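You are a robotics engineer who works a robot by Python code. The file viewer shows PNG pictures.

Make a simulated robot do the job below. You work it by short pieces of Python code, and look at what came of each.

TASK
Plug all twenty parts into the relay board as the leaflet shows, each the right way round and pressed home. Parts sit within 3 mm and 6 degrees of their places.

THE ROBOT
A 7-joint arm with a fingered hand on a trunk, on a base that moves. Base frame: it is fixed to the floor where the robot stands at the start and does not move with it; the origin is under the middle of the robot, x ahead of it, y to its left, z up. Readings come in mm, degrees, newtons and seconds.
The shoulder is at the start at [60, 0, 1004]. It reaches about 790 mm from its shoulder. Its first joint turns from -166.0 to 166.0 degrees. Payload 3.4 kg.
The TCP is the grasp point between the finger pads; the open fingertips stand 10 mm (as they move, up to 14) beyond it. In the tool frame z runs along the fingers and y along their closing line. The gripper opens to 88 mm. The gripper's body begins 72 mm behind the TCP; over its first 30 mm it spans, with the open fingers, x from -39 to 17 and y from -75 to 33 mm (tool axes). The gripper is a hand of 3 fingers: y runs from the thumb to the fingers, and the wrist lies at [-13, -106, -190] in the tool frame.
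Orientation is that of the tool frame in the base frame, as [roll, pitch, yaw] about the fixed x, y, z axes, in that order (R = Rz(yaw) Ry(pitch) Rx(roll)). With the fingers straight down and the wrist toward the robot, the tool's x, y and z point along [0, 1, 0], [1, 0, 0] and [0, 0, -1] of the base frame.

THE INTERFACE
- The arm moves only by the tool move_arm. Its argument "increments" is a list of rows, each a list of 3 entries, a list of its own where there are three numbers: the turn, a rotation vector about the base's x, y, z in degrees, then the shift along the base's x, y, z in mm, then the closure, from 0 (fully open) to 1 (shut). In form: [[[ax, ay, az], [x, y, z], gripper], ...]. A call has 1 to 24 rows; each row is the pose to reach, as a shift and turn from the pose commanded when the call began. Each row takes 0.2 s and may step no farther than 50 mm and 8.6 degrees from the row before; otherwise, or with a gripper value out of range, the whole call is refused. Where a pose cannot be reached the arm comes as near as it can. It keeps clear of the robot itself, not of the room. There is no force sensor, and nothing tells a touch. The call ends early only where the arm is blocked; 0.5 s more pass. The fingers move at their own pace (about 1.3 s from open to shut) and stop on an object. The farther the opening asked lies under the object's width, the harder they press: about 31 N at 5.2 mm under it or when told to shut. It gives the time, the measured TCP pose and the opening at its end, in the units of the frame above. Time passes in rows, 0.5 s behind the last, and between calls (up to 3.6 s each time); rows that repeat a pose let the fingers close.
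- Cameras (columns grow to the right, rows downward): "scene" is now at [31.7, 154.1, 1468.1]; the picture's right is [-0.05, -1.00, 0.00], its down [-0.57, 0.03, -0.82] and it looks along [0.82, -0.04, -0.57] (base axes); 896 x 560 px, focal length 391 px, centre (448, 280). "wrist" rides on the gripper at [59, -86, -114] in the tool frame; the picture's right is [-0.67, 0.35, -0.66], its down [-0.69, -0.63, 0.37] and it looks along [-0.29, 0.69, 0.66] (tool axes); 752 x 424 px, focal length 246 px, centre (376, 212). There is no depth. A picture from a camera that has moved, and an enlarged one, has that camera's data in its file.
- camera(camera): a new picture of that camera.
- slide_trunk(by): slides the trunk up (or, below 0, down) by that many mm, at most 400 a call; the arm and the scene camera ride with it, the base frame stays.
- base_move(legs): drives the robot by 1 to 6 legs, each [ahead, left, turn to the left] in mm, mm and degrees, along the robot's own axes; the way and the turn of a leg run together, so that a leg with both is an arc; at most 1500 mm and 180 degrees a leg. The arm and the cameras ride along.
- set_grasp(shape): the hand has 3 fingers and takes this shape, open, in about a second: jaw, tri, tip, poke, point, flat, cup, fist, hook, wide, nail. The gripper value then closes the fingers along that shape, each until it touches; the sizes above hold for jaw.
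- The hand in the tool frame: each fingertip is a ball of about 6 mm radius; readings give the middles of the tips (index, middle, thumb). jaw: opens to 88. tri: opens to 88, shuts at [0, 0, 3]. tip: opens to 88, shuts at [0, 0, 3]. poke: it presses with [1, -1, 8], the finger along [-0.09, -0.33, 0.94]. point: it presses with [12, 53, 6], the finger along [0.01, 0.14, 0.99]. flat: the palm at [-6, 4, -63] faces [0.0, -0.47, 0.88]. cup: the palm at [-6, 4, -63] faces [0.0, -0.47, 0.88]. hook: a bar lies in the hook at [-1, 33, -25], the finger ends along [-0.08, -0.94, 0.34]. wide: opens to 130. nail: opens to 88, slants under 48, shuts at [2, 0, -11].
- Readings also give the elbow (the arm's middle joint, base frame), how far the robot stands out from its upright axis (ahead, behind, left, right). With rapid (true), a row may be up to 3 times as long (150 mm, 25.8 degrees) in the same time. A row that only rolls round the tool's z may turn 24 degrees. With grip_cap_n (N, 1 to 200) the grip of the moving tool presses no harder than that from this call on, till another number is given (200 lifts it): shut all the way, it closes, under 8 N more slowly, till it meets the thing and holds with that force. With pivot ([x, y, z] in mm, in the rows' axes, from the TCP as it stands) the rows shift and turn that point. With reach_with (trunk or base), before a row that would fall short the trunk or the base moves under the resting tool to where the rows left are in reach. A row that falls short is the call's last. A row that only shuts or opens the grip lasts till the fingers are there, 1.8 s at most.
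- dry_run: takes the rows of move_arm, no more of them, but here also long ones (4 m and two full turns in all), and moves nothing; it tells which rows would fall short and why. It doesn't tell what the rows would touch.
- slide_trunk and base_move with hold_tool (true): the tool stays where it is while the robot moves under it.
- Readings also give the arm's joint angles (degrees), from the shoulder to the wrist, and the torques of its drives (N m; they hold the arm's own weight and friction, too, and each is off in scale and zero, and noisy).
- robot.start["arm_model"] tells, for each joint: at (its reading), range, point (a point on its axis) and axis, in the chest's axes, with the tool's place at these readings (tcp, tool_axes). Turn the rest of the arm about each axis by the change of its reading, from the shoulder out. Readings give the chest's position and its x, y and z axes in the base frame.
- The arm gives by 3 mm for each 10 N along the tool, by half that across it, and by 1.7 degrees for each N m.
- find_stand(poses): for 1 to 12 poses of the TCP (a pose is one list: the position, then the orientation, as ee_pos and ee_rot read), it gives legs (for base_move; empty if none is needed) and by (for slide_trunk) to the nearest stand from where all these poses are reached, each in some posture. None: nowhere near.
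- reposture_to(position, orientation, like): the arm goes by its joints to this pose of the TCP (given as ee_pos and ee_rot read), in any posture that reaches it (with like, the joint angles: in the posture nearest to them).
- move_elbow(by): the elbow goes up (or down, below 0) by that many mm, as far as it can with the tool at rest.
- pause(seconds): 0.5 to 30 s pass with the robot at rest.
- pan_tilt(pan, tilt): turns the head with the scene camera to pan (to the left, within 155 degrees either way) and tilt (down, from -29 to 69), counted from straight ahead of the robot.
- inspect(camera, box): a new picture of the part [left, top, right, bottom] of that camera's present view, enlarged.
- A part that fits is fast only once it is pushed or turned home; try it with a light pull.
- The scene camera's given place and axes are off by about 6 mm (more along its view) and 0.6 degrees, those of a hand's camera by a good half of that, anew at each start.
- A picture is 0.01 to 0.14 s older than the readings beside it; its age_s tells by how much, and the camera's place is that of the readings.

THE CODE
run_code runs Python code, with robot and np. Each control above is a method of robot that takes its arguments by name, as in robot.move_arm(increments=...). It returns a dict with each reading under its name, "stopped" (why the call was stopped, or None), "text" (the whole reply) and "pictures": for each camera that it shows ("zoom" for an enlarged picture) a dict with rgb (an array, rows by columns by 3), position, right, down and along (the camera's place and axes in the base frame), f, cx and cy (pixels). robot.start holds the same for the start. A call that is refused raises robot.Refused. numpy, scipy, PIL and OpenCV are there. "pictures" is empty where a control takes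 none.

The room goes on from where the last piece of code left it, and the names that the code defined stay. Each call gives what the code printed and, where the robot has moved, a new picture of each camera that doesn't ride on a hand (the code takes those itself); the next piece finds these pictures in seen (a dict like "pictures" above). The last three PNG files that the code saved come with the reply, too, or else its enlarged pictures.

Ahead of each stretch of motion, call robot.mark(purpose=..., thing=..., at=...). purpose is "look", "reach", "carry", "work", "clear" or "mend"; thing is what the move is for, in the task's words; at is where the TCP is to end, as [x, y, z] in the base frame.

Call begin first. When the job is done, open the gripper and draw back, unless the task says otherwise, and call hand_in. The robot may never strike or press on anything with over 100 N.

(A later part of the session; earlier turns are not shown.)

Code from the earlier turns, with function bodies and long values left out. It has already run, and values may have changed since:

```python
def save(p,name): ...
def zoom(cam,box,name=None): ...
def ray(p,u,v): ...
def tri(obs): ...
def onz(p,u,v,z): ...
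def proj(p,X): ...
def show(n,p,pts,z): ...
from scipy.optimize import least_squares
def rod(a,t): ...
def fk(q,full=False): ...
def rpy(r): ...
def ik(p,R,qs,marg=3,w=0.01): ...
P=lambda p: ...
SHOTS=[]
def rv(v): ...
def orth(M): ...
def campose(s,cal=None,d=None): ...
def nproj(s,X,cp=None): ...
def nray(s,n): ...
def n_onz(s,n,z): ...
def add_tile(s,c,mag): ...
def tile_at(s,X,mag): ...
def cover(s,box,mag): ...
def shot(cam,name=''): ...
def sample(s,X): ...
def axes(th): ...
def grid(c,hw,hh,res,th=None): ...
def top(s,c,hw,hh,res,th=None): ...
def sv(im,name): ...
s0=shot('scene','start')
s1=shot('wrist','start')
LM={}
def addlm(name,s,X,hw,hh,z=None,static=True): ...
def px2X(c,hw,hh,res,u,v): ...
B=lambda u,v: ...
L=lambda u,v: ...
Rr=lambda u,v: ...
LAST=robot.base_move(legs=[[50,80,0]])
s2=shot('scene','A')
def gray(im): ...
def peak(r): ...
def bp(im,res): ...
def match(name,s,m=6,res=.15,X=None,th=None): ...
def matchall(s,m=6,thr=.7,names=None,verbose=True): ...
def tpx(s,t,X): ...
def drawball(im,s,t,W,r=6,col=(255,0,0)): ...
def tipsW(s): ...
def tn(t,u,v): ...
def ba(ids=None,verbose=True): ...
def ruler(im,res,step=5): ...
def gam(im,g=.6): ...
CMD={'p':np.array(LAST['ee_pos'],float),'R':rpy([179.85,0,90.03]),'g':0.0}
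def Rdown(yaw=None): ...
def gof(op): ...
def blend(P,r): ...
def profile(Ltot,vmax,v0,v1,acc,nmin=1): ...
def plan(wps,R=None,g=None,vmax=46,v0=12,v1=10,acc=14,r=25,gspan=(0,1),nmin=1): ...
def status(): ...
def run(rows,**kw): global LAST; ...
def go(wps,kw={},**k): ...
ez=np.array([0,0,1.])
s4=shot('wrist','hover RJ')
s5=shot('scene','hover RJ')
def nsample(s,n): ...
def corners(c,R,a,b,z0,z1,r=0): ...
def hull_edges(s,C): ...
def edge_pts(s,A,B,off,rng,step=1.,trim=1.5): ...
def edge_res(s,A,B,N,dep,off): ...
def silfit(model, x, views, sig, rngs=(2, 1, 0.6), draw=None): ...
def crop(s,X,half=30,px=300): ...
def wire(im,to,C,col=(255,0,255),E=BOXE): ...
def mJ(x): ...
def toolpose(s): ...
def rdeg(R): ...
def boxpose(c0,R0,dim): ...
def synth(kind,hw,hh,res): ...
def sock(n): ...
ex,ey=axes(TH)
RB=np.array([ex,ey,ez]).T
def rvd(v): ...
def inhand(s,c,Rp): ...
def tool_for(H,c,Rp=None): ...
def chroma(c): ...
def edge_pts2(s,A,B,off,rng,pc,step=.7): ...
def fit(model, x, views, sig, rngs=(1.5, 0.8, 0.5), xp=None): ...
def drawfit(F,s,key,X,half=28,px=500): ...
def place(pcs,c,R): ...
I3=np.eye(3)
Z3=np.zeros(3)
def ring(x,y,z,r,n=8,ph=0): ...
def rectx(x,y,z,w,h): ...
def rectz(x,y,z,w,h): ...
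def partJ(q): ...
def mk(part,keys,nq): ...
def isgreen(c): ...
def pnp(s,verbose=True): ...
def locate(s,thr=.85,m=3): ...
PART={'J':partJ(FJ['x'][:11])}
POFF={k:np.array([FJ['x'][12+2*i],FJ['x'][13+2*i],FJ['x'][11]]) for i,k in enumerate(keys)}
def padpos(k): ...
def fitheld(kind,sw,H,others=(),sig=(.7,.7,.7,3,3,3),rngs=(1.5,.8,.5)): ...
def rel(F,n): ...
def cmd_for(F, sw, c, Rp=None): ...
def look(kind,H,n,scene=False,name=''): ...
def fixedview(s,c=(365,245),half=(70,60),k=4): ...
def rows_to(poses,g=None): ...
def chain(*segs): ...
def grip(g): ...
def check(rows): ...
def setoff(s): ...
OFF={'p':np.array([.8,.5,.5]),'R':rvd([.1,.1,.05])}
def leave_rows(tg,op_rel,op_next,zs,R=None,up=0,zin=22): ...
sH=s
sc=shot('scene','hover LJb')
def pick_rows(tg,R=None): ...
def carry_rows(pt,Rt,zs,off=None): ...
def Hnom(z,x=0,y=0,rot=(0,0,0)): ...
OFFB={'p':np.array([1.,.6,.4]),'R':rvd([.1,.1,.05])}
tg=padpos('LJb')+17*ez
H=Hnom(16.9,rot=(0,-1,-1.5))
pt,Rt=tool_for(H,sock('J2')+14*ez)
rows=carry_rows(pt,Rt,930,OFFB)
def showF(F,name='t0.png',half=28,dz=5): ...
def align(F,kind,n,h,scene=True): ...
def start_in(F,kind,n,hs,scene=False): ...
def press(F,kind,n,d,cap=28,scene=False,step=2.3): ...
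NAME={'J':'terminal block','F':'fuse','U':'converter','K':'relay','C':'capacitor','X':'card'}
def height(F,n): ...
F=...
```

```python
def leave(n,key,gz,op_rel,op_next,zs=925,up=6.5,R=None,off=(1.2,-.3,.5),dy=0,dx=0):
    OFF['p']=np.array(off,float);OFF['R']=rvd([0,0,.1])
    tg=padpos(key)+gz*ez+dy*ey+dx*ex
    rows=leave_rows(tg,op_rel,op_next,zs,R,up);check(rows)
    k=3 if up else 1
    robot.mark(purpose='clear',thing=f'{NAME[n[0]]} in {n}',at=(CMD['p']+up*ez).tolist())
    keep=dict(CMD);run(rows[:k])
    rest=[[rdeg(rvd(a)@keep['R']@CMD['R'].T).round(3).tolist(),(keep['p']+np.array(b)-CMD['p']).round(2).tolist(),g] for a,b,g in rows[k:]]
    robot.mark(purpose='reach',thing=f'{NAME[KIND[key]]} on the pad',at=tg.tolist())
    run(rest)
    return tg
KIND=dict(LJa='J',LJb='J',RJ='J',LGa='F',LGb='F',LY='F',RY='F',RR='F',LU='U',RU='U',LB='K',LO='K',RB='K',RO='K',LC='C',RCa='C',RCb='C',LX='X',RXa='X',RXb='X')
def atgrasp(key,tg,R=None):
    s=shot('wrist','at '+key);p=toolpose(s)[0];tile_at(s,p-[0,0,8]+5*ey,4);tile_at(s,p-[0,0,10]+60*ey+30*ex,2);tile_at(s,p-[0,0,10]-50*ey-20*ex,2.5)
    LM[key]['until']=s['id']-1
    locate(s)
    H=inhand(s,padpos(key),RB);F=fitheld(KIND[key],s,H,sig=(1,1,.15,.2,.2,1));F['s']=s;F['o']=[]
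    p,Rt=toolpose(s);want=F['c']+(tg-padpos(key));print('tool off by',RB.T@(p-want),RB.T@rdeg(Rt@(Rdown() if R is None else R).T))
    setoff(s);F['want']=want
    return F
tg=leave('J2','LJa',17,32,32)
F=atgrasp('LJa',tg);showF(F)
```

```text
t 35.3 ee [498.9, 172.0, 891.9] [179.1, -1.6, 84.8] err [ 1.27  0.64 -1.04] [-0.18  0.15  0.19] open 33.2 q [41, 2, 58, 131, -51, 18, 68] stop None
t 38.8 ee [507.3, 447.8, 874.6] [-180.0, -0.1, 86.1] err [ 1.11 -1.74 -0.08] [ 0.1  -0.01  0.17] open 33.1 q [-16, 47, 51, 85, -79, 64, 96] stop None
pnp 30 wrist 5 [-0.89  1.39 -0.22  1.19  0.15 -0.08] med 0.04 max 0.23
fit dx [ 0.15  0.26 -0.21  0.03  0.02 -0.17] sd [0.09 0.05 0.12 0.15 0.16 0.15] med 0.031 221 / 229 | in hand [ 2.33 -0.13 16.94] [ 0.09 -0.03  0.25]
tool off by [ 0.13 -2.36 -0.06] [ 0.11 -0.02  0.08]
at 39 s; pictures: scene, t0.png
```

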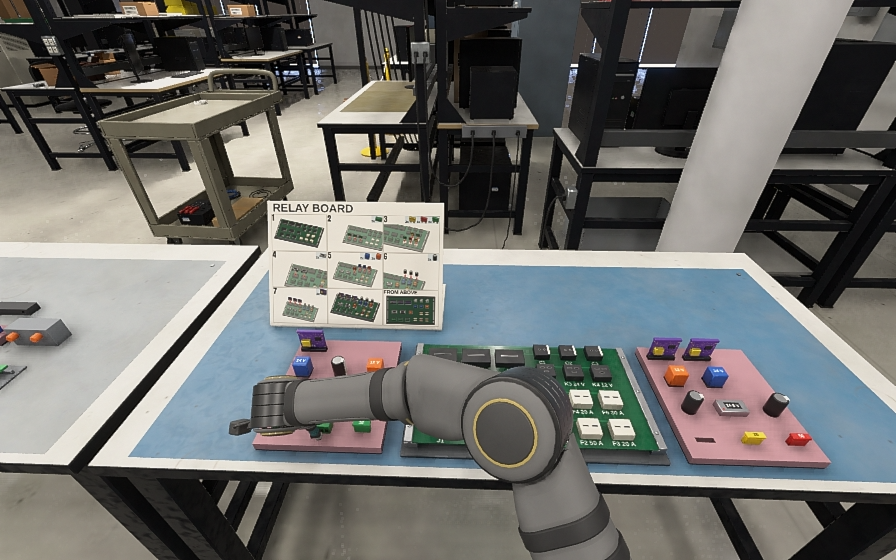

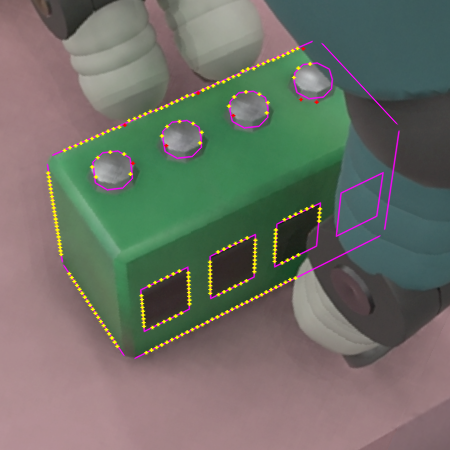

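```python
def grab(F,cap=12,R=None,op=None):
    R=OFF['R'].T@(Rdown() if R is None else R);tg=F['want']-OFF['p']
    robot.mark(purpose='reach',thing=f"{F.get('what','part')} on the pad",at=F['want'].tolist())
    g=CMD['g'] if op is None else gof(op)
    rows=chain(lambda:rows_to([(tg,R)],g),grip(1.0))
    run(rows,grip_cap_n=cap);print(LAST['fingertips'])
def carry(kind,n,H,h,zs,off=(.6,-.5,-.3)):
    pt,Rt=tool_for(H,sock(n)+h*ez)
    rows=carry_rows(pt,Rt,zs,{'p':np.array(off,float),'R':rvd([.05,.1,0])});check(rows)
    robot.mark(purpose='carry',thing=f'{NAME[kind]} to {n}',at=pt.tolist())
    run(rows);print(LAST['fingertips'])
    LM[n]['until']=len(SHOTS)-1
    return look(kind,H,n,True)
F['what']='terminal block';grab(F,op=27)
H=Hnom(16.6,0,-1.1,rot=(1,-1,-1.5))
F=carry('J','J1',H,13.5,922);showF(F)
```

```text
t 40.7 ee [506.8, 451.0, 875.8] [-180.0, -0.1, 86.1] err [ 0.57 -0.9   1.06] [ 0.21 -0.03  0.25] open 12.8 q [-17, 48, 51, 84, -79, 64, 95] stop None
[[6.1, 11.9, 2.7], [-8.4, 13.0, 2.6], [0.1, -13.8, 2.3]]
t 43.5 ee [502.1, 234.2, 908.3] [179.0, -0.8, 84.6] err [-0.28 -0.38 -0.2 ] [-0.16  0.11  0.06] open 13.7 q [35, 11, 66, 123, -62, 33, 82] stop None
[[5.0, 11.8, 3.4], [-9.0, 12.5, 3.1], [1.1, -13.8, 1.3]]
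pnp 31 wrist 8 [ 0.69 -0.19  1.67 -0.   -0.08  1.23] med 0.02 max 0.03
pnp 32 scene 11 [-0.01 -0.07 -0.05  0.01 -0.02  0.01] med 0.02 max 0.06
fit dx [ 1.32 -0.68  0.19 -0.07  0.69 -3.72] sd [0.22 0.1  0.28 0.25 0.39 0.21] med 0.043 152 / 168 | in hand [-0.6   0.1  16.41] [ 1.11 -1.67  2.23]
vs J1 pos [ 1.31 -1.31 13.45] rot [-0.21  0.72 -3.66]
at 43 s; pictures: scene, t0.png
```

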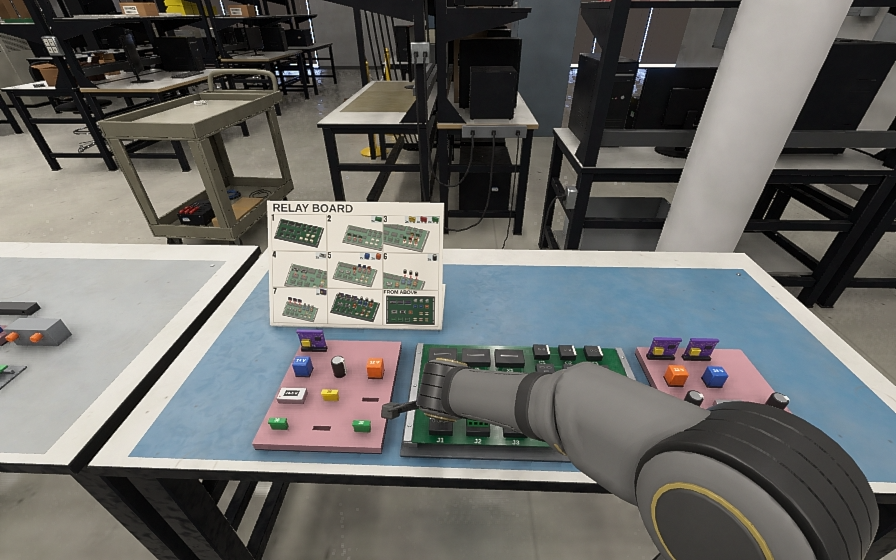

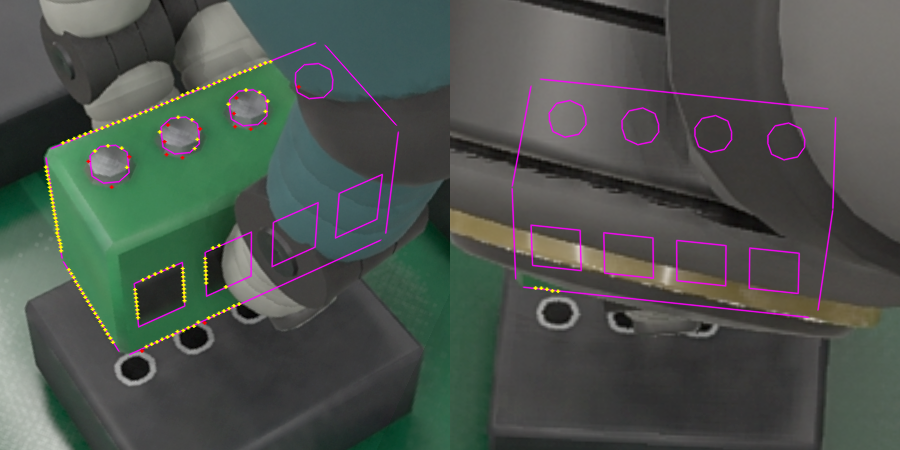

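```python
def good(F,n,tol=.65,rt=1.5):
    d=RB.T@(F['c']-sock(n));w=rdeg(F['R']@RB.T);return np.abs(d[:2]).max()<tol and np.abs(w).max()<rt and F['inl']>.7*F['n']
F=align(F,'J','J1',11,False)
if good(F,'J1'):
    F=start_in(F,'J','J1',(10.5,8.5,6,3.5,1))
    if height(F,'J1')<5.9:
        F=press(F,'J','J1',9.5)
showF(F)
```

```text
t 44.5 ee [500.8, 235.0, 905.0] [178.3, -1.2, 88.1] err [-0.14 -0.9  -1.05] [ 0.03  0.11 -0.11] open 13.6 q [37, 9, 66, 125, -62, 28, 79] stop None
pnp 33 wrist 7 [-1.34  0.81  0.12  0.06  1.56 -0.03] med 0.02 max 0.05
fit dx [ 0.13 -0.03 -0.12  0.01  0.33  0.01] sd [0.22 0.08 0.26 0.24 0.39 0.21] med 0.03 149 / 160 | in hand [-0.64  0.14 16.53] [ 1.09 -2.    2.22]
vs J1 pos [-0.55 -0.11 11.37] rot [ 0.19  0.27 -0.12]
t 46.2 ee [500.2, 236.4, 899.2] [178.2, -1.2, 88.2] err [-1.22  0.37  3.52] [ 0.23  0.27 -0.13] open 13.4 q [34, 11, 64, 125, -66, 29, 83] stop None
[-0.62, -1.78, 0.5, -2.09, 0.02, 0.06, 0.04]
pnp 34 wrist 7 [-0.02  0.14 -0.98  0.32  0.2   0.44] med 0.02 max 0.03
fit dx [-0.14 -0.29  0.11 -0.71 -0.09  0.17] sd [0.22 0.08 0.26 0.25 0.38 0.21] med 0.022 142 / 155 | in hand [-1.07  0.01 15.7 ] [ 1.81 -1.93  2.03]
vs J1 pos [-0.04  0.34  5.37] rot [-0.52  0.07  0.04]
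t 47.9 ee [500.8, 235.8, 892.6] [178.0, -1.3, 88.7] err [-0.62 -0.23  6.42] [0.33 0.07 0.36] open 11.0 q [32, 12, 62, 126, -70, 29, 86] stop None
[[4.6, 11.3, 2.2], [-10.0, 10.5, 1.0], [0.6, -13.0, 1.4]] [-0.46, -0.06, -0.45, 0.22, 0.21, 0.19, -0.01]
pnp 35 wrist 6 [-0.62  0.7   1.26  0.5   0.95 -0.17] med 0.02 max 0.04
fit dx [ 0.32 -0.4  -0.25  0.87  0.36 -0.33] sd [0.21 0.08 0.24 0.24 0.38 0.21] med 0.023 148 / 162 | in hand [-1.32  0.24 14.97] [ 0.94 -2.26  2.38]
vs J1 pos [ 0.16  0.1  -0.62] rot [0.37 0.19 0.2 ]
at 48 s; pictures: scene, t0.png
```

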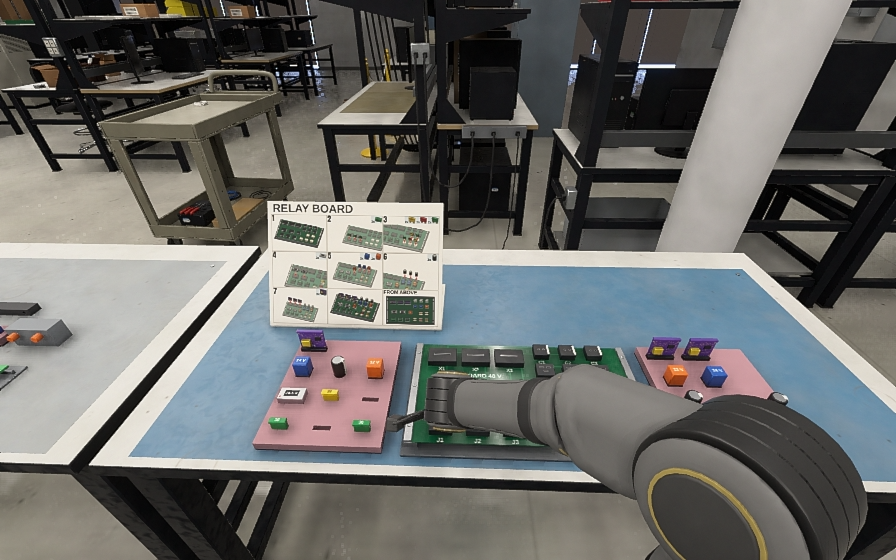

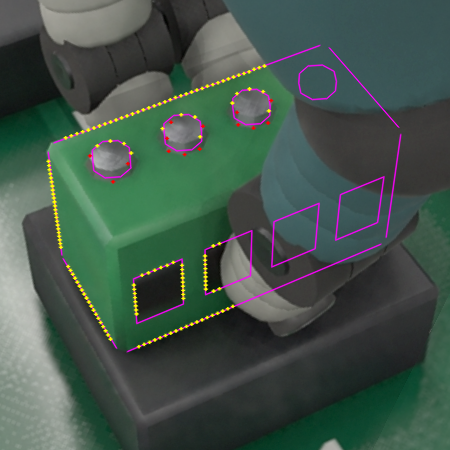

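```python
s30=SHOTS[30]
V=[(sH,'LY'),(sH,'LGb'),(s30,'LGa'),(s4,'RY'),(s4,'RR'),(s1,'RY')]
ims=[gam(crop(s,LM[k]['X']-10*ez,24,400)[0],.8) for s,k in V]
sv(np.vstack([np.hstack(ims[:3]),np.hstack(ims[3:])]),'t0.png')
sv(np.hstack([ruler(top(s,padpos(k),25,15,.1),.1) for s,k in[(SHOTS[23],'RJ')]]),'t1.png')
```

```text
at 48 s; pictures: t0.png, t1.png
```

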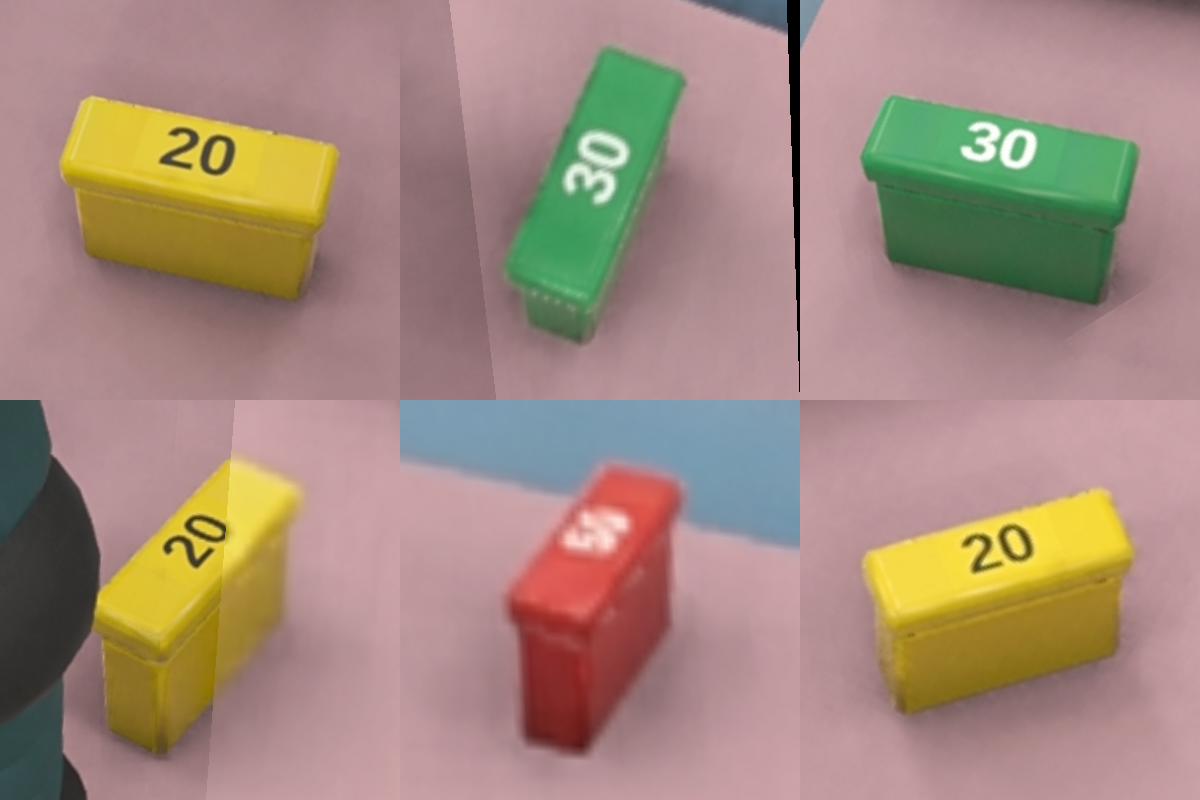

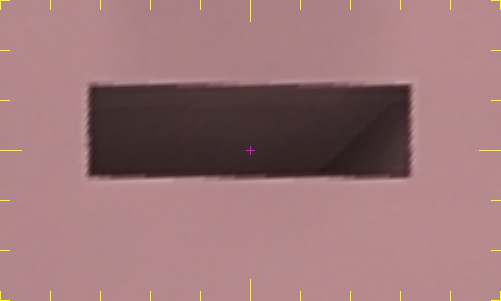

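```python
def isyellow(c): return c[0]>1.7*c[2]+8 and c[1]>1.45*c[2]+4 and c[1]>.62*c[0]
def isred(c): return c[0]>1.9*c[1]+4 and c[0]>1.9*c[2]
def isorange(c): return c[0]>2.2*c[2]+8 and c[0]>1.3*c[1]
def isblue(c): return c[2]>1.35*c[1]+4 and c[2]>1.6*c[0]
def isdark(c): return max(c)<62
COL=dict(LGa=isgreen,LGb=isgreen,LY=isyellow,RY=isyellow,RR=isred,LB=isblue,RB=isblue,LO=isorange,RO=isorange)
def siltest(col): return lambda i,o: col(i) and (not col(o) or np.linalg.norm(chroma(i)-chroma(o))>.06)
def partF(q,key):
    a,b,h,r,a2,b2,hc,r2=q;t=siltest(COL[key])
    return [dict(P=corners(Z3,I3,a,b,h-hc,h,r),r=r,test=t,trim=.5),dict(P=corners(Z3,I3,a2,b2,0,h-hc+1,r2),r=r2,test=t,trim=.8)]
def mk(part,keys,nq):
    def m(x): return {k:place(part(x[:nq],k),LM[k]['X']+x[nq]*ez+x[nq+1+2*i]*ex+x[nq+2+2*i]*ey,RB) for i,k in enumerate(keys)}
    return m
def calib(part,keys,q,qs,z,views,rngs=(2,1,.6,.5)):
    F=fit(mk(part,keys,len(q)),list(q)+[z]+[0,0]*len(keys),views,list(qs)+[1.5]+[1.5,1.5]*len(keys),rngs);n=len(q)
    print(F['x'][:n+1],F['x'][n+1:],'\n sd',F['sd'][:n+3],F['med'],F['inl'],F['n'])
    for i,k in enumerate(keys):
        POFF[k]=np.array([F['x'][n+1+2*i],F['x'][n+2+2*i],F['x'][n]]);PART[k]=part(F['x'][:n],k);c=padpos(k);print(' ',k,RB.T@c)
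    return F
for k in('RJ','LJa','LJb'): print(k,RB.T@padpos(k))
keys=['LGa','LGb','LY','RY','RR']
views=[(s,k) for s in(s0,s2) for k in keys]+[(s1,'RY'),(s1,'RR'),(sH,'LY'),(sH,'LGb'),(s30,'LGa'),(s30,'LY')]
FF=calib(partF,keys,[5.5,15.5,23,1,4.5,14.5,4,.8],[1,1,2,.5,1,1,1,.5],-23,views)
sv(np.hstack([drawfit(FF,s,k,LM[k]['X']-10*ez,24,400) for s,k in[(sH,'LY'),(s30,'LGa'),(s0,'RR')]]),'t0.png')
V=[(sH,'LU'),(sH,'LB'),(sH,'LC'),(s1,'RU'),(s1,'RO'),(s1,'RCa')]
ims=[gam(crop(s,LM[k]['X']-(6 if 'U' in k else 18)*ez,32,400)[0],.7) for s,k in V]
sv(np.vstack([np.hstack(ims[:3]),np.hstack(ims[3:])]),'t1.png')
```

```text
RJ [ 474.92 -191.01  858.01]
LJa [475.07 483.29 858.18]
LJb [540.04 408.4  858.09]
[  5.66  15.63  22.35   1.6    4.07  14.05   2.99   0.17 -22.96] [ 0.24 -0.05  0.24 -0.06  0.3   0.15  0.27 -0.    0.27  0.03] 
 sd [0.02 0.03 0.08 0.04 0.05 0.03 0.13 0.08 0.04 0.03 0.03] 0.07178518757005836 2027 2447
  LGa [475.3  558.32 858.09]
  LGb [475.26 408.48 858.07]
  LY [540.31 483.46 858.1 ]
  RY [ 474.94 -266.03  858.11]
  RR [ 474.9  -341.02  858.1 ]
at 48 s; pictures: t0.png, t1.png
```

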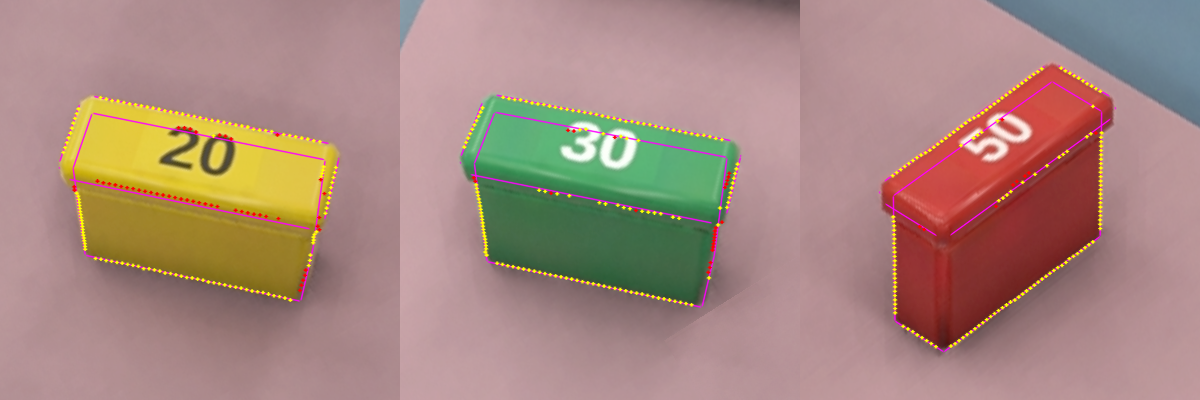

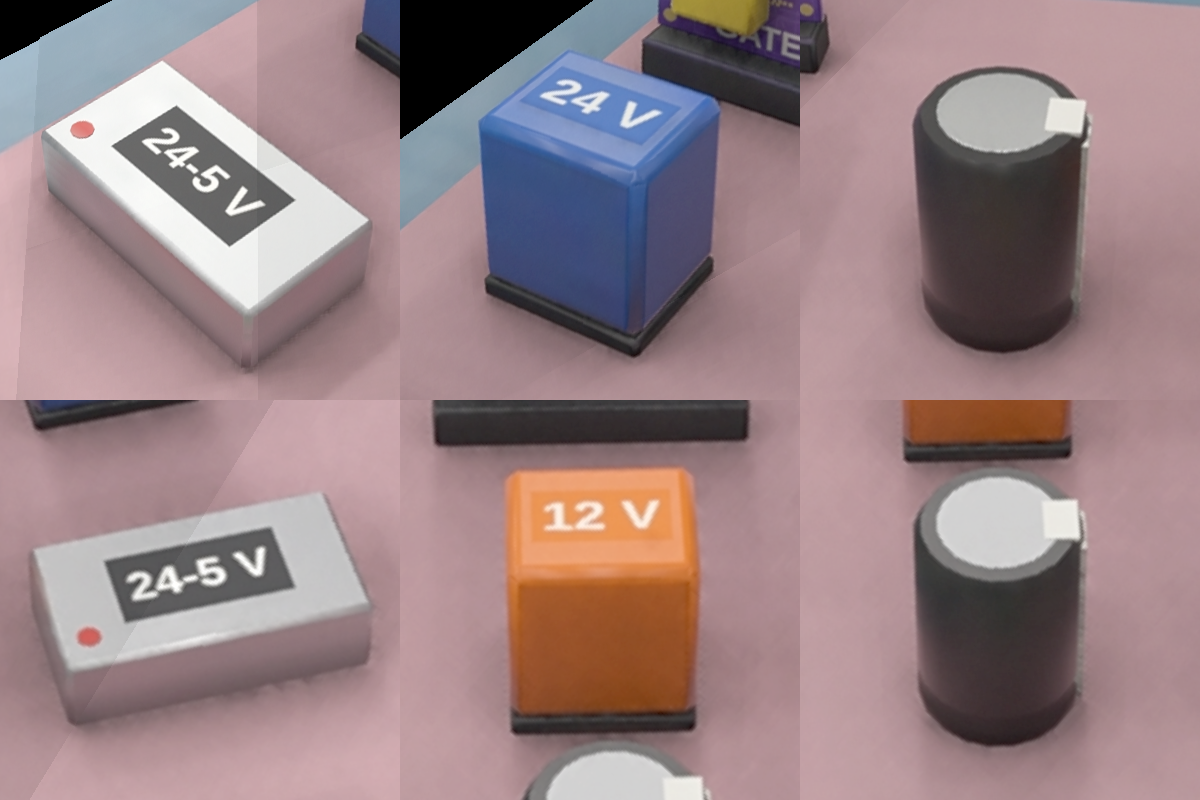

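```python
def partF(q,key):
    a,b,h,r,a2,b2,hc,r2=q;t=siltest(COL[key])
    return [dict(P=corners(Z3,I3,a,b,h-hc,h,r),r=r,test=t,trim=.5,use=lambda i,j:i%2 or j%2),dict(P=corners(Z3,I3,a2,b2,0,h-hc-2,r2),r=r2,test=t,trim=.8,use=lambda i,j:not(i%2 and j%2))]
FF=calib(partF,keys,[5.5,15.5,22.5,1.2,4.2,14.2,4,.6],[1,1,2,.4,1,1,1,.3],-23,views,(1,.6,.5))
for k,v in KIND.items(): NAME[k]=NAME[v]
for k in('RJ','LJa','LJb'): PART[k]=PART['J']
def fitheld(kind,sw,H,others=(),sig=(.7,.7,.7,3,3,3),rngs=(1.5,.8,.5),tol=None):
    p,R=toolpose(sw);c=p+R@H[0];Rp=R@H[1];piv=p+R@np.array([0,0,3.3])
    def pose(x):
        Q=rvd(RB@x[3:]);return piv+RB@x[:3]+Q@(c-piv),Q@Rp
    x0=np.zeros(6);PO=[]
    def textobs(x,m):
        cc,RR=pose(x);loc=-POFF[kind];r=match(kind,sw,m=m,X=cc+RR@loc,th=np.arctan2(RR[1,0],RR[0,0]))
        return [(sw,loc,r[0])] if r and r[1]>.75 else []
    usetext=kind in KIND and KIND[kind] in 'FUK'
    if usetext:
        PO=textobs(x0,3.5)
        if PO:
            dep=np.linalg.norm(c-campose(sw)[0])
            x0=least_squares(lambda x:np.r_[(nproj(sw,pose(x)[0]+pose(x)[1]@PO[0][1])-PO[0][2])*dep/.1,x/np.array(sig)],x0).x
    mod=lambda x:{'p':place(PART[kind],*pose(x))}
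    ex_=lambda x:np.concatenate([(nproj(s,pose(x)[0]+pose(x)[1]@l)-n)*140/.06 for s,l,n in PO]) if PO else np.zeros(0)
    vs=[(s,'p') for s in(sw,*others)]
    F=fit(mod,x0,vs,sig,rngs,np.zeros(6),ex_)
    if usetext:
        PO=textobs(F['x'],1.5) or PO;F=fit(mod,F['x'],vs,sig,(.6,.5),np.zeros(6),ex_)
    F['c'],F['R']=pose(F['x']);F['H']=inhand(sw,F['c'],F['R'])
    print('fit dx',F['x'],'sd',F['sd'],'med',round(F['med'],3),F['inl'],'/',F['n'],'text',ex_(F['x']).round(1),'| in hand',F['H'][0],rdeg(F['H'][1].T@(Rdown().T@RB)))
    return F
def fit(model,x,views,sig,rngs=(1.5,.8,.5),xp=None,extra=None):
    x=np.array(x,float);xp=x.copy() if xp is None else np.array(xp,float);sig=np.array(sig,float)
    for rng in rngs:
        M=model(x);E=[]
        for s,key in views:
            o=campose(s)[0]
            for ip,pc in enumerate(M[key]):
                if 'N' in pc:
                    v=o-pc['P'].mean(0)
                    if pc['N']@v/np.linalg.norm(v)<.2: continue
                for i,j in hull_edges(s,pc['P']):
                    if 'use' in pc and not pc['use'](i,j): continue
                    p=edge_pts2(s,pc['P'][i],pc['P'][j],pc['r'],rng,pc)
                    if p is not None: E.append((s,key,ip,i,j,p))
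        cps={s['id']:campose(s) for s,_ in views}
        cnt=[len(e[5]) for e in E];rep=np.repeat(np.arange(len(E)),cnt);PP=np.vstack([e[5] for e in E])
        O=np.array([cps[e[0]['id']][0] for e in E]);RR=np.array([cps[e[0]['id']][1] for e in E])
        def res(x):
            M=model(x);A=np.array([M[k][ip]['P'][i] for s,k,ip,i,j,p in E]);B=np.array([M[k][ip]['P'][j] for s,k,ip,i,j,p in E]);r=np.array([M[k][ip]['r'] for s,k,ip,i,j,p in E])
            a=np.einsum('ni,nij->nj',A-O,RR);a=a[:,:2]/a[:,2:];b=np.einsum('ni,nij->nj',B-O,RR);b=b[:,:2]/b[:,2:]
            d=b-a;d/=np.linalg.norm(d,axis=1)[:,None];nr=np.c_[d[:,1],-d[:,0]]
            return ((PP[:,:2]-a[rep])*nr[rep]).sum(1)*PP[:,2]-r[rep]
        def f(x):
            e=res(x)/(.12*max(1,rng*1.5))
            return np.r_[.6*np.sign(e)*np.sqrt(np.log1p(e*e)),(x-xp)/sig,extra(x) if extra else []]
        so=least_squares(f,x,x_scale=np.minimum(sig,1),max_nfev=40);x=so.x
    e=res(x)
    return dict(x=x,sd=np.sqrt(np.diag(np.linalg.inv(so.jac.T@so.jac))),med=np.median(np.abs(e)),n=len(e),inl=(np.abs(e)<.2).sum(),pts=[(E[rep[i]][0],E[rep[i]][1],PP[i],e[i]) for i in range(len(e))],M=model(x))
def atgrasp(key,tg,R=None):
    s=shot('wrist','at '+key);p=toolpose(s)[0];tile_at(s,p-[0,0,8]+5*ey,4);tile_at(s,p-[0,0,10]+60*ey+30*ex,2);tile_at(s,p-[0,0,10]-50*ey-20*ex,2.5)
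    if key in LM: LM[key]['until']=s['id']-1
    locate(s)
    H=inhand(s,padpos(key),RB);F=fitheld(key,s,H,sig=(1,1,.2,.2,.2,1));F['s']=s;F['o']=[]
    p,Rt=toolpose(s);want=F['c']+(tg-padpos(key));print('tool off by',RB.T@(p-want),RB.T@rdeg(Rt@(Rdown() if R is None else R).T))
    setoff(s);F['want']=want;F['what']=NAME[key];print('OFF',OFF['p'])
    return F
tg=leave('J1','LGb',16.5,32,26,zs=922,up=7.5,off=(1.2,-2,.3))
F=atgrasp('LGb',tg);showF(F,half=24,dz=10)
```

```text
[  5.46  15.43  22.35   0.94   4.06  14.04   4.     0.17 -22.94] [ 0.22 -0.06  0.22 -0.03  0.26  0.12  0.24  0.03  0.24  0.05] 
 sd [0.07 0.06 0.08 0.18 0.05 0.03 1.   0.09 0.05 0.03 0.03] 0.05844386693661324 1798 1970
  LGa [475.29 558.3  858.12]
  LGb [475.24 408.52 858.09]
  LY [540.28 483.44 858.12]
  RY [ 474.91 -266.    858.13]
  RR [ 474.88 -341.    858.13]
t 49.5 ee [502.0, 235.0, 892.7] [178.2, -1.1, 88.5] err [ 0.58 -1.03 -0.98] [0.13 0.27 0.17] open 30.7 q [35, 12, 65, 126, -69, 29, 85] stop None
t 51.6 ee [502.1, 375.5, 873.5] [-179.8, -0.1, 86.1] err [ 0.91 -1.13 -0.79] [0.11 0.19 0.17] open 24.8 q [-2, 37, 55, 103, -78, 56, 98] stop None
pnp 36 wrist 5 [ 0.4   1.15 -1.04  1.21 -0.36  0.52] med 0.03 max 0.13
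fit dx [ 0.02  0.08 -0.11  0.08 -0.13 -0.07] sd [0.13 0.08 0.17 0.17 0.16 0.31] med 0.047 87 / 93 text [-0.7  0.5] | in hand [ 0.41 -0.13 16.62] [0.01 0.22 0.13]
tool off by [ 0.16 -0.43  0.12] [0.09 0.08 0.07]
OFF [ 1.38 -2.34  0.31]
at 52 s; pictures: scene, t0.png
```

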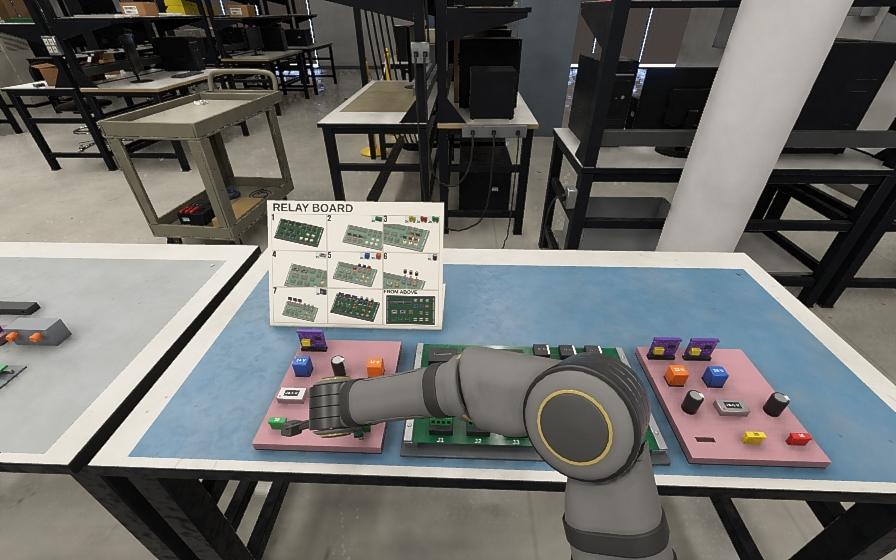

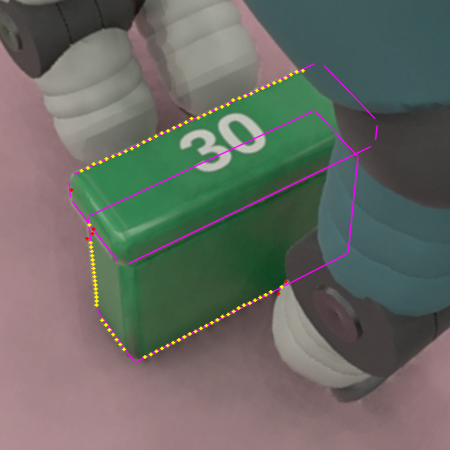

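```python
def grab(F,cap=12,R=None,op=None):
    R=OFF['R'].T@(Rdown() if R is None else R);tg=F['want']-OFF['p']
    robot.mark(purpose='reach',thing=f"{F.get('what','part')} on the pad",at=F['want'].tolist())
    g=CMD['g'] if op is None else gof(op)
    if np.linalg.norm(tg-CMD['p'])>.8: rows=chain(lambda:rows_to([(tg,R)],g),grip(1.0))
    else: rows=chain(grip(1.0))
    run(rows,grip_cap_n=cap);print(LAST['fingertips'])
def heldlook(key,H):
    s=shot('wrist');p=toolpose(s)[0];tile_at(s,p-[0,0,8]+5*ey,4);tile_at(s,p-[0,0,10]+60*ey+30*ex,2);locate(s)
    F=fitheld(key,s,H,sig=(1,1,.5,4,4,4));F['s']=s;F['o']=[];return F
grab(F)
F=heldlook('LGb',F['H']);showF(F,half=24,dz=10)
```

```text
t 53.1 ee [501.9, 375.5, 873.2] [-179.8, -0.2, 86.1] err [ 0.71 -1.13 -1.09] [0.21 0.19 0.17] open 5.5 q [-2, 37, 55, 103, -78, 56, 98] stop None
[[4.7, 6.8, 3.6], [-9.8, 6.6, 3.2], [0.2, -9.6, 2.4]]
pnp 37 wrist 4 [ 0.34  0.96 -0.94  1.25 -0.36  0.52] med 0.04 max 0.11
fit dx [ 1.09 -0.42  0.11  1.09  2.2  -2.62] sd [0.3  0.16 0.39 0.38 0.36 0.46] med 0.025 78 / 79 text [-0.1  0.2] | in hand [ 0.25  0.48 16.48] [-1.09 -1.98  2.76]
at 53 s; pictures: scene, t0.png
```

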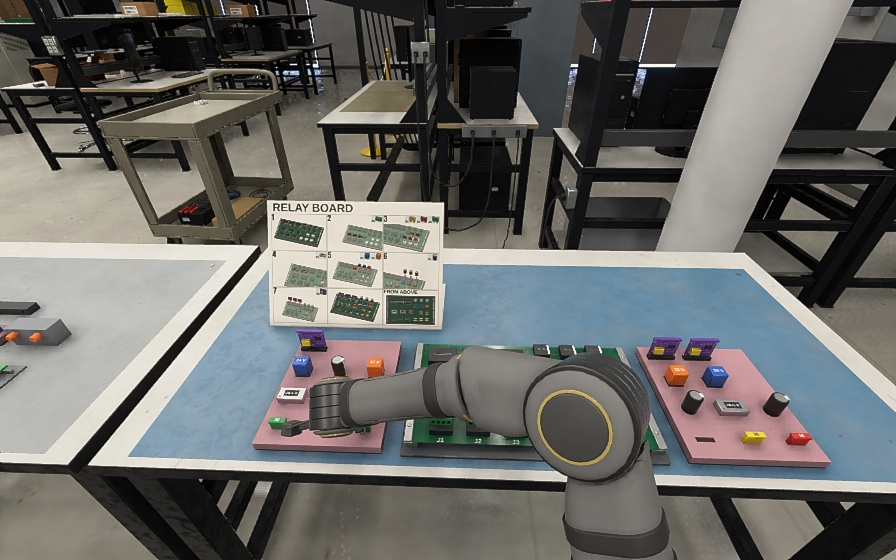

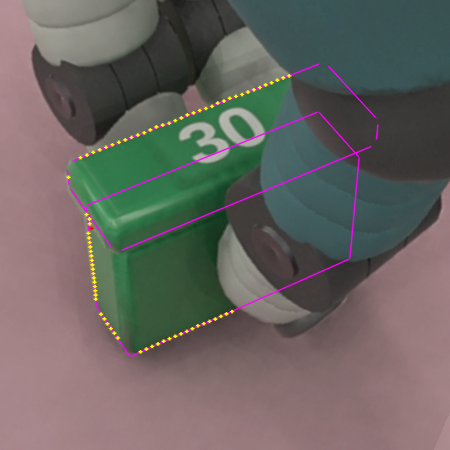

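```python
F=carry('LGb','F1',F['H'],16,942);showF(F,half=26,dz=5)
```

```text
t 57.5 ee [487.3, 29.9, 910.6] [178.3, 1.2, 88.9] err [ 1.04 -0.73 -0.27] [-0.01  0.35  0.13] open 5.0 q [20, -6, 8, 134, 27, 14, -36] stop None
[[4.7, 6.8, 3.6], [-9.1, 7.5, 3.6], [0.2, -9.6, 2.4]]
pnp 38 wrist 17 [ 0.14 -0.83  1.39 -1.24  0.05 -0.13] med 0.02 max 0.08
pnp 39 scene 27 [ 0.03 -0.06  0.    0.   -0.01  0.04] med 0.01 max 0.05
fit dx [-0.35  0.17 -0.09  0.92 -0.66  2.11] sd [0.29 0.13 0.34 0.36 0.28 0.45] med 0.032 102 / 103 text [-0.4  0.3] | in hand [ 0.68  0.3  16.54] [-2.01 -1.27  0.67]
vs F1 pos [-0.71  0.46 16.01] rot [ 0.92 -0.45  2.3 ]
at 57 s; pictures: scene, t0.png
```

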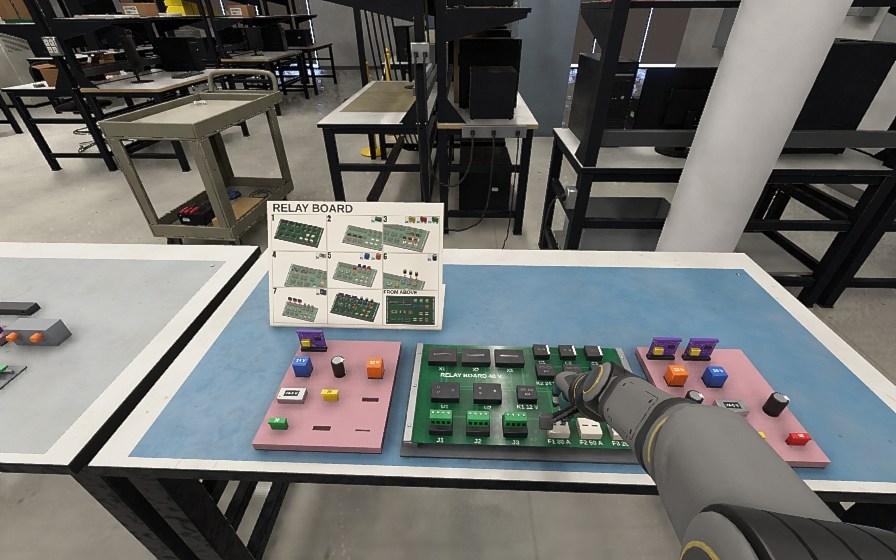

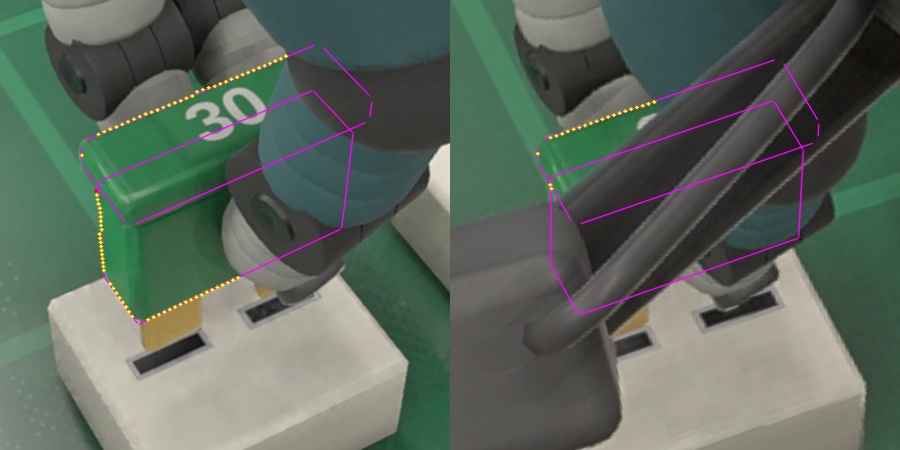

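```python
def isbrass(c): return c[0]>1.35*c[2] and c[1]>1.15*c[2] and c[0]>1.04*c[1] and c[0]>70
def blades(L,w,t): return [dict(P=corners(np.array([0,y,0]),I3,t/2,w/2,-L,-5,0),r=0,trim=.6,test=lambda i,o:isbrass(i) and not isbrass(o),use=lambda i,j:not(i%2 and j%2)) for y in(8,-8)]
G=fit(lambda x:{'p':place(blades(*x[:3]),F['c']+x[3]*ey,F['R'])},[12,8,1.6,0],[(F['s'],'p'),(F['o'][0],'p')],[2,1,.3,.5],(2,1,.5));print(G['x'],G['sd'],G['inl'],G['n'])
sv(np.hstack([drawfit(G,s,'p',F['c']-8*ez,18,450) for s in(F['s'],*F['o'])]),'t0.png')
```

```text
[11.75  7.6   1.63 -0.55] [0.24 0.19 0.28 0.06] 32 38
at 57 s; pictures: t0.png
```

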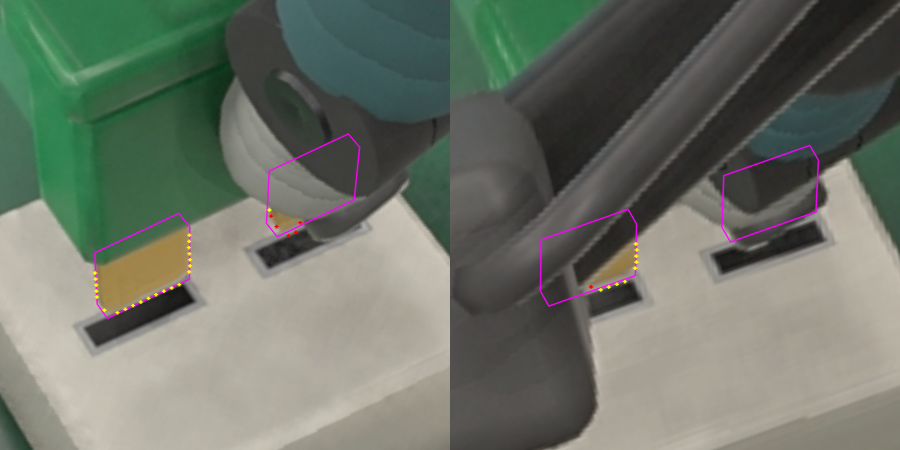

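```python
for k in['LGa','LGb','LY','RY','RR']: PART[k]=PART[k][:2]+blades(11.8,7.7,1.6)
s_,o_=F['s'],F['o']
F=fitheld('LGb',s_,F['H'],o_);F['s'],F['o']=s_,o_;rel(F,'F1')
F=align(F,'LGb','F1',13.7,True);showF(F,half=24,dz=3)
```

```text
fit dx [-0.34  0.05  0.39 -1.2  -0.08 -1.18] sd [0.26 0.13 0.31 0.2  0.19 0.35] med 0.042 117 / 139 text [-0.9 -0.3] | in hand [ 0.45 -0.02 16.16] [-0.79 -1.25  1.82]
vs F1 pos [-1.03  0.23 16.39] rot [-0.28 -0.51  1.13]
t 58.4 ee [488.3, 30.3, 908.6] [178.2, 0.8, 87.7] err [0.89 0.05 0.42] [ 0.07 -0.25  0.06] open 5.0 q [20, -5, 9, 134, 26, 14, -32] stop None
pnp 40 wrist 17 [-0.78  0.05  1.74  0.07  0.34  1.16] med 0.03 max 0.06
pnp 41 scene 27 [-0.03 -0.04 -0.04  0.01 -0.    0.03] med 0.01 max 0.04
fit dx [-0.43  0.23  0.56 -0.47 -0.56 -0.37] sd [0.26 0.14 0.32 0.19 0.19 0.37] med 0.063 116 / 144 text [-1.3 -0. ] | in hand [ 0.57 -0.3  15.58] [-0.3  -0.7   2.18]
vs F1 pos [ 0.3   0.63 14.72] rot [-0.37 -1.07 -0.54]
at 58 s; pictures: scene, t0.png
```

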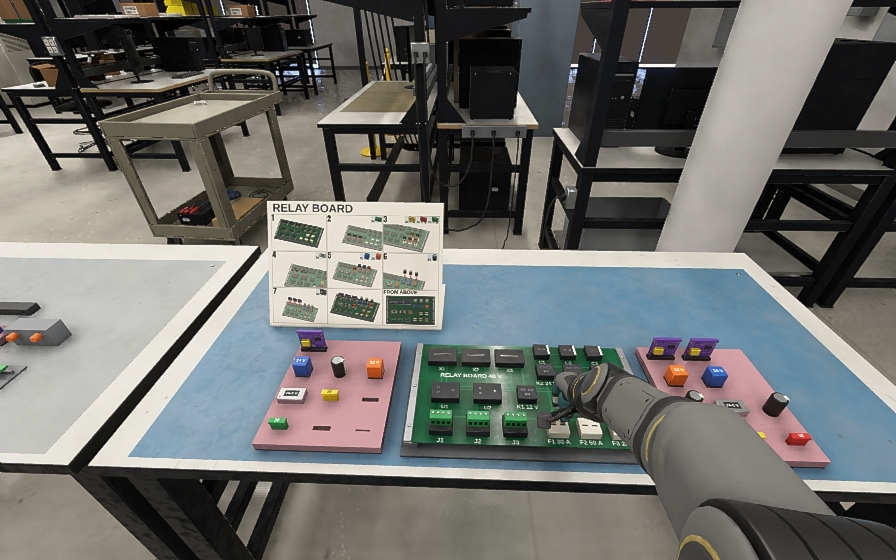

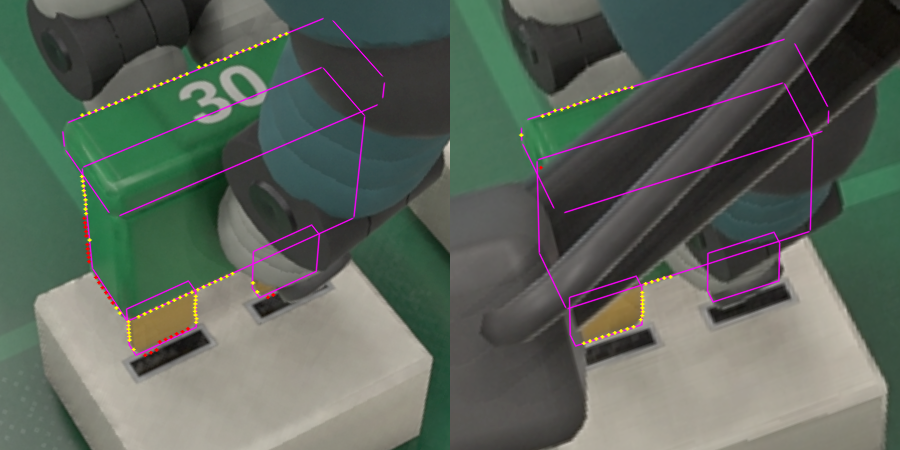

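```python
s_,o_=F['s'],F['o']
tile_at(s_,F['c']-3*ez+4*ey,6)
PART['LGb']=PART['LGb'][:2]
F=fitheld('LGb',s_,(np.array([.68,.3,16.54]),Hnom(0,rot=(-2,-1.3,.7))[1]),o_,sig=(.7,.7,.25,3,3,3));F['s'],F['o']=s_,o_;rel(F,'F1')
im,to=crop(s_,F['c']-4*ez+4*ey,16,800);im=gam(im,.8);im2=im.copy()
for b in blades(12,8,1.6): wire(im2,to,F['c']+b['P']@F['R'].T)
wire(im2,to,F['c']+corners(Z3,I3,4.06,14.04,0,18)@F['R'].T,(0,255,255))
sv(np.hstack([im,im2])[100:700],'t0.png')
```

```text
fit dx [-0.04  0.03  0.03  0.04  0.    0.03] sd [0.18 0.09 0.22 0.33 0.25 0.43] med 0.032 100 / 101 text [-0.5  0.1] | in hand [ 0.72  0.27 16.51] [-2.04 -1.3   0.67]
vs F1 pos [ 0.89  0.79 13.81] rot [ 1.33 -0.43  1.  ]
at 58 s; pictures: t0.png
```

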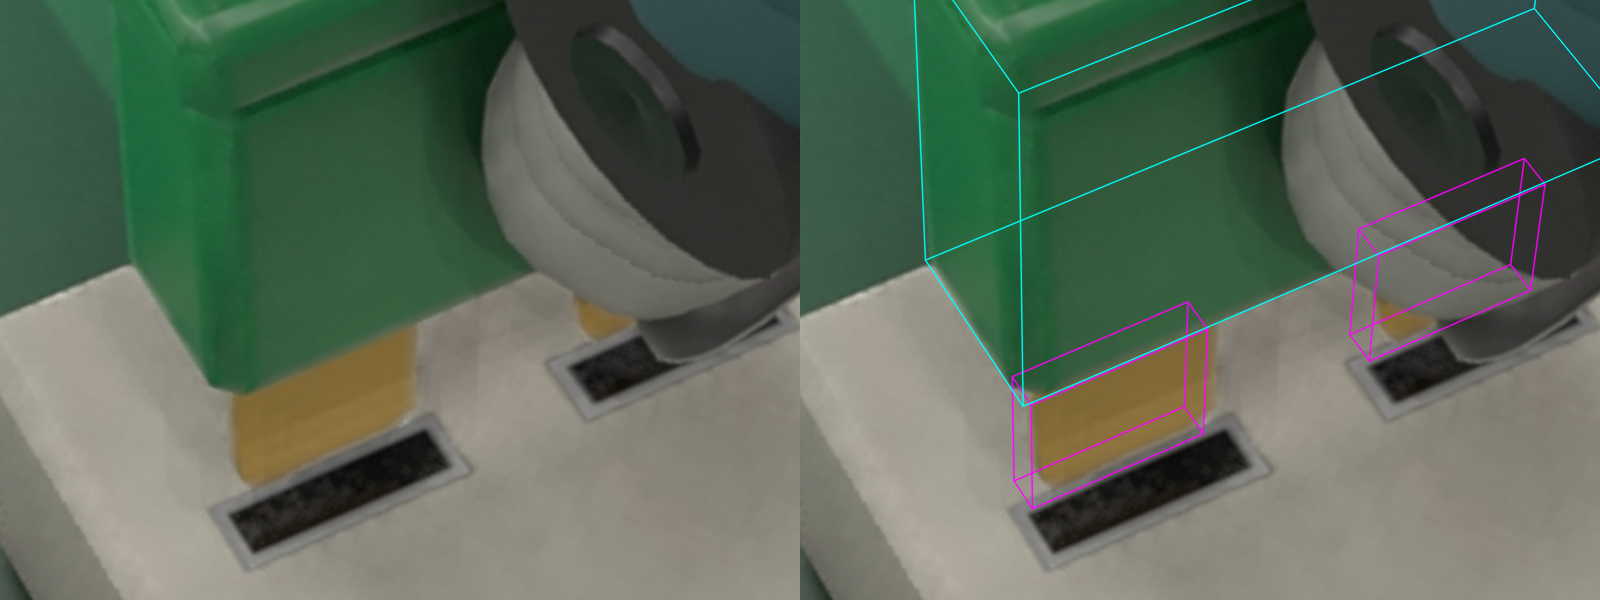

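```python
def partF2(key,L,w,t,zb,r2):
    tt=siltest(COL[key]);P=[PART[key][0],dict(P=corners(Z3,I3,4.06,14.04,zb,16.3,r2),r=r2,test=tt,trim=.8,use=lambda i,j:not(i%2 and j%2))]
    for y in(8,-8): P.append(dict(P=corners(np.array([0,y,0]),I3,t/2,w/2,-L,-5,t*.3),r=t*.3,trim=.9,test=lambda i,o:isbrass(i) and not isbrass(o),use=lambda i,j:not(i%2 and j%2)))
    return P
sA,oA=SHOTS[38],SHOTS[39];H0=F['H']
def m(x):
    out={}
    for k,s in(('a',sA),('b',s_)):
        p,R=toolpose(s);Q=rvd(x[3:6]);piv=np.array([0,0,3.3]);c=piv+x[:3]+Q@(H0[0]-piv)
        out[k]=place(partF2('LGb',*x[6:]),p+R@c,R@Q@H0[1])
    return out
G=fit(m,[0,0,0,0,0,0,11.2,8,1.4,.3,.6],[(sA,'a'),(oA,'a'),(s_,'b'),(o_[0],'b')],[.7,.7,.15,3,3,3,1,.4,.3,.3,.3],(1,.6,.5));print(G['x'],G['sd'],G['med'],G['inl'],G['n'])
for k in['LGa','LGb','LY','RY','RR']: PART[k]=partF2(k,*G['x'][6:])
F=fitheld('LGb',s_,H0,o_,sig=(.7,.7,.2,3,3,3));F['s'],F['o']=s_,o_;rel(F,'F1');showF(F,half=24,dz=3)
```

```text
[ 0.32 -0.11 -0.01  1.32 -1.8   1.37 11.19  8.01  1.39  0.35  0.29] [0.1  0.11 0.14 0.67 0.43 0.4  0.49 0.11 0.29 0.23 0.22] 0.04146849129839669 235 261
fit dx [-0.21 -0.03  0.12 -0.74  0.99 -0.64] sd [0.15 0.09 0.18 0.21 0.18 0.35] med 0.049 104 / 130 text [-0.4 -0.9] | in hand [ 0.53 -0.17 16.39] [-1.31 -2.3   1.3 ]
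vs F1 pos [ 0.46  0.58 13.91] rot [0.6  0.55 0.34]
at 58 s; pictures: t0.png
```

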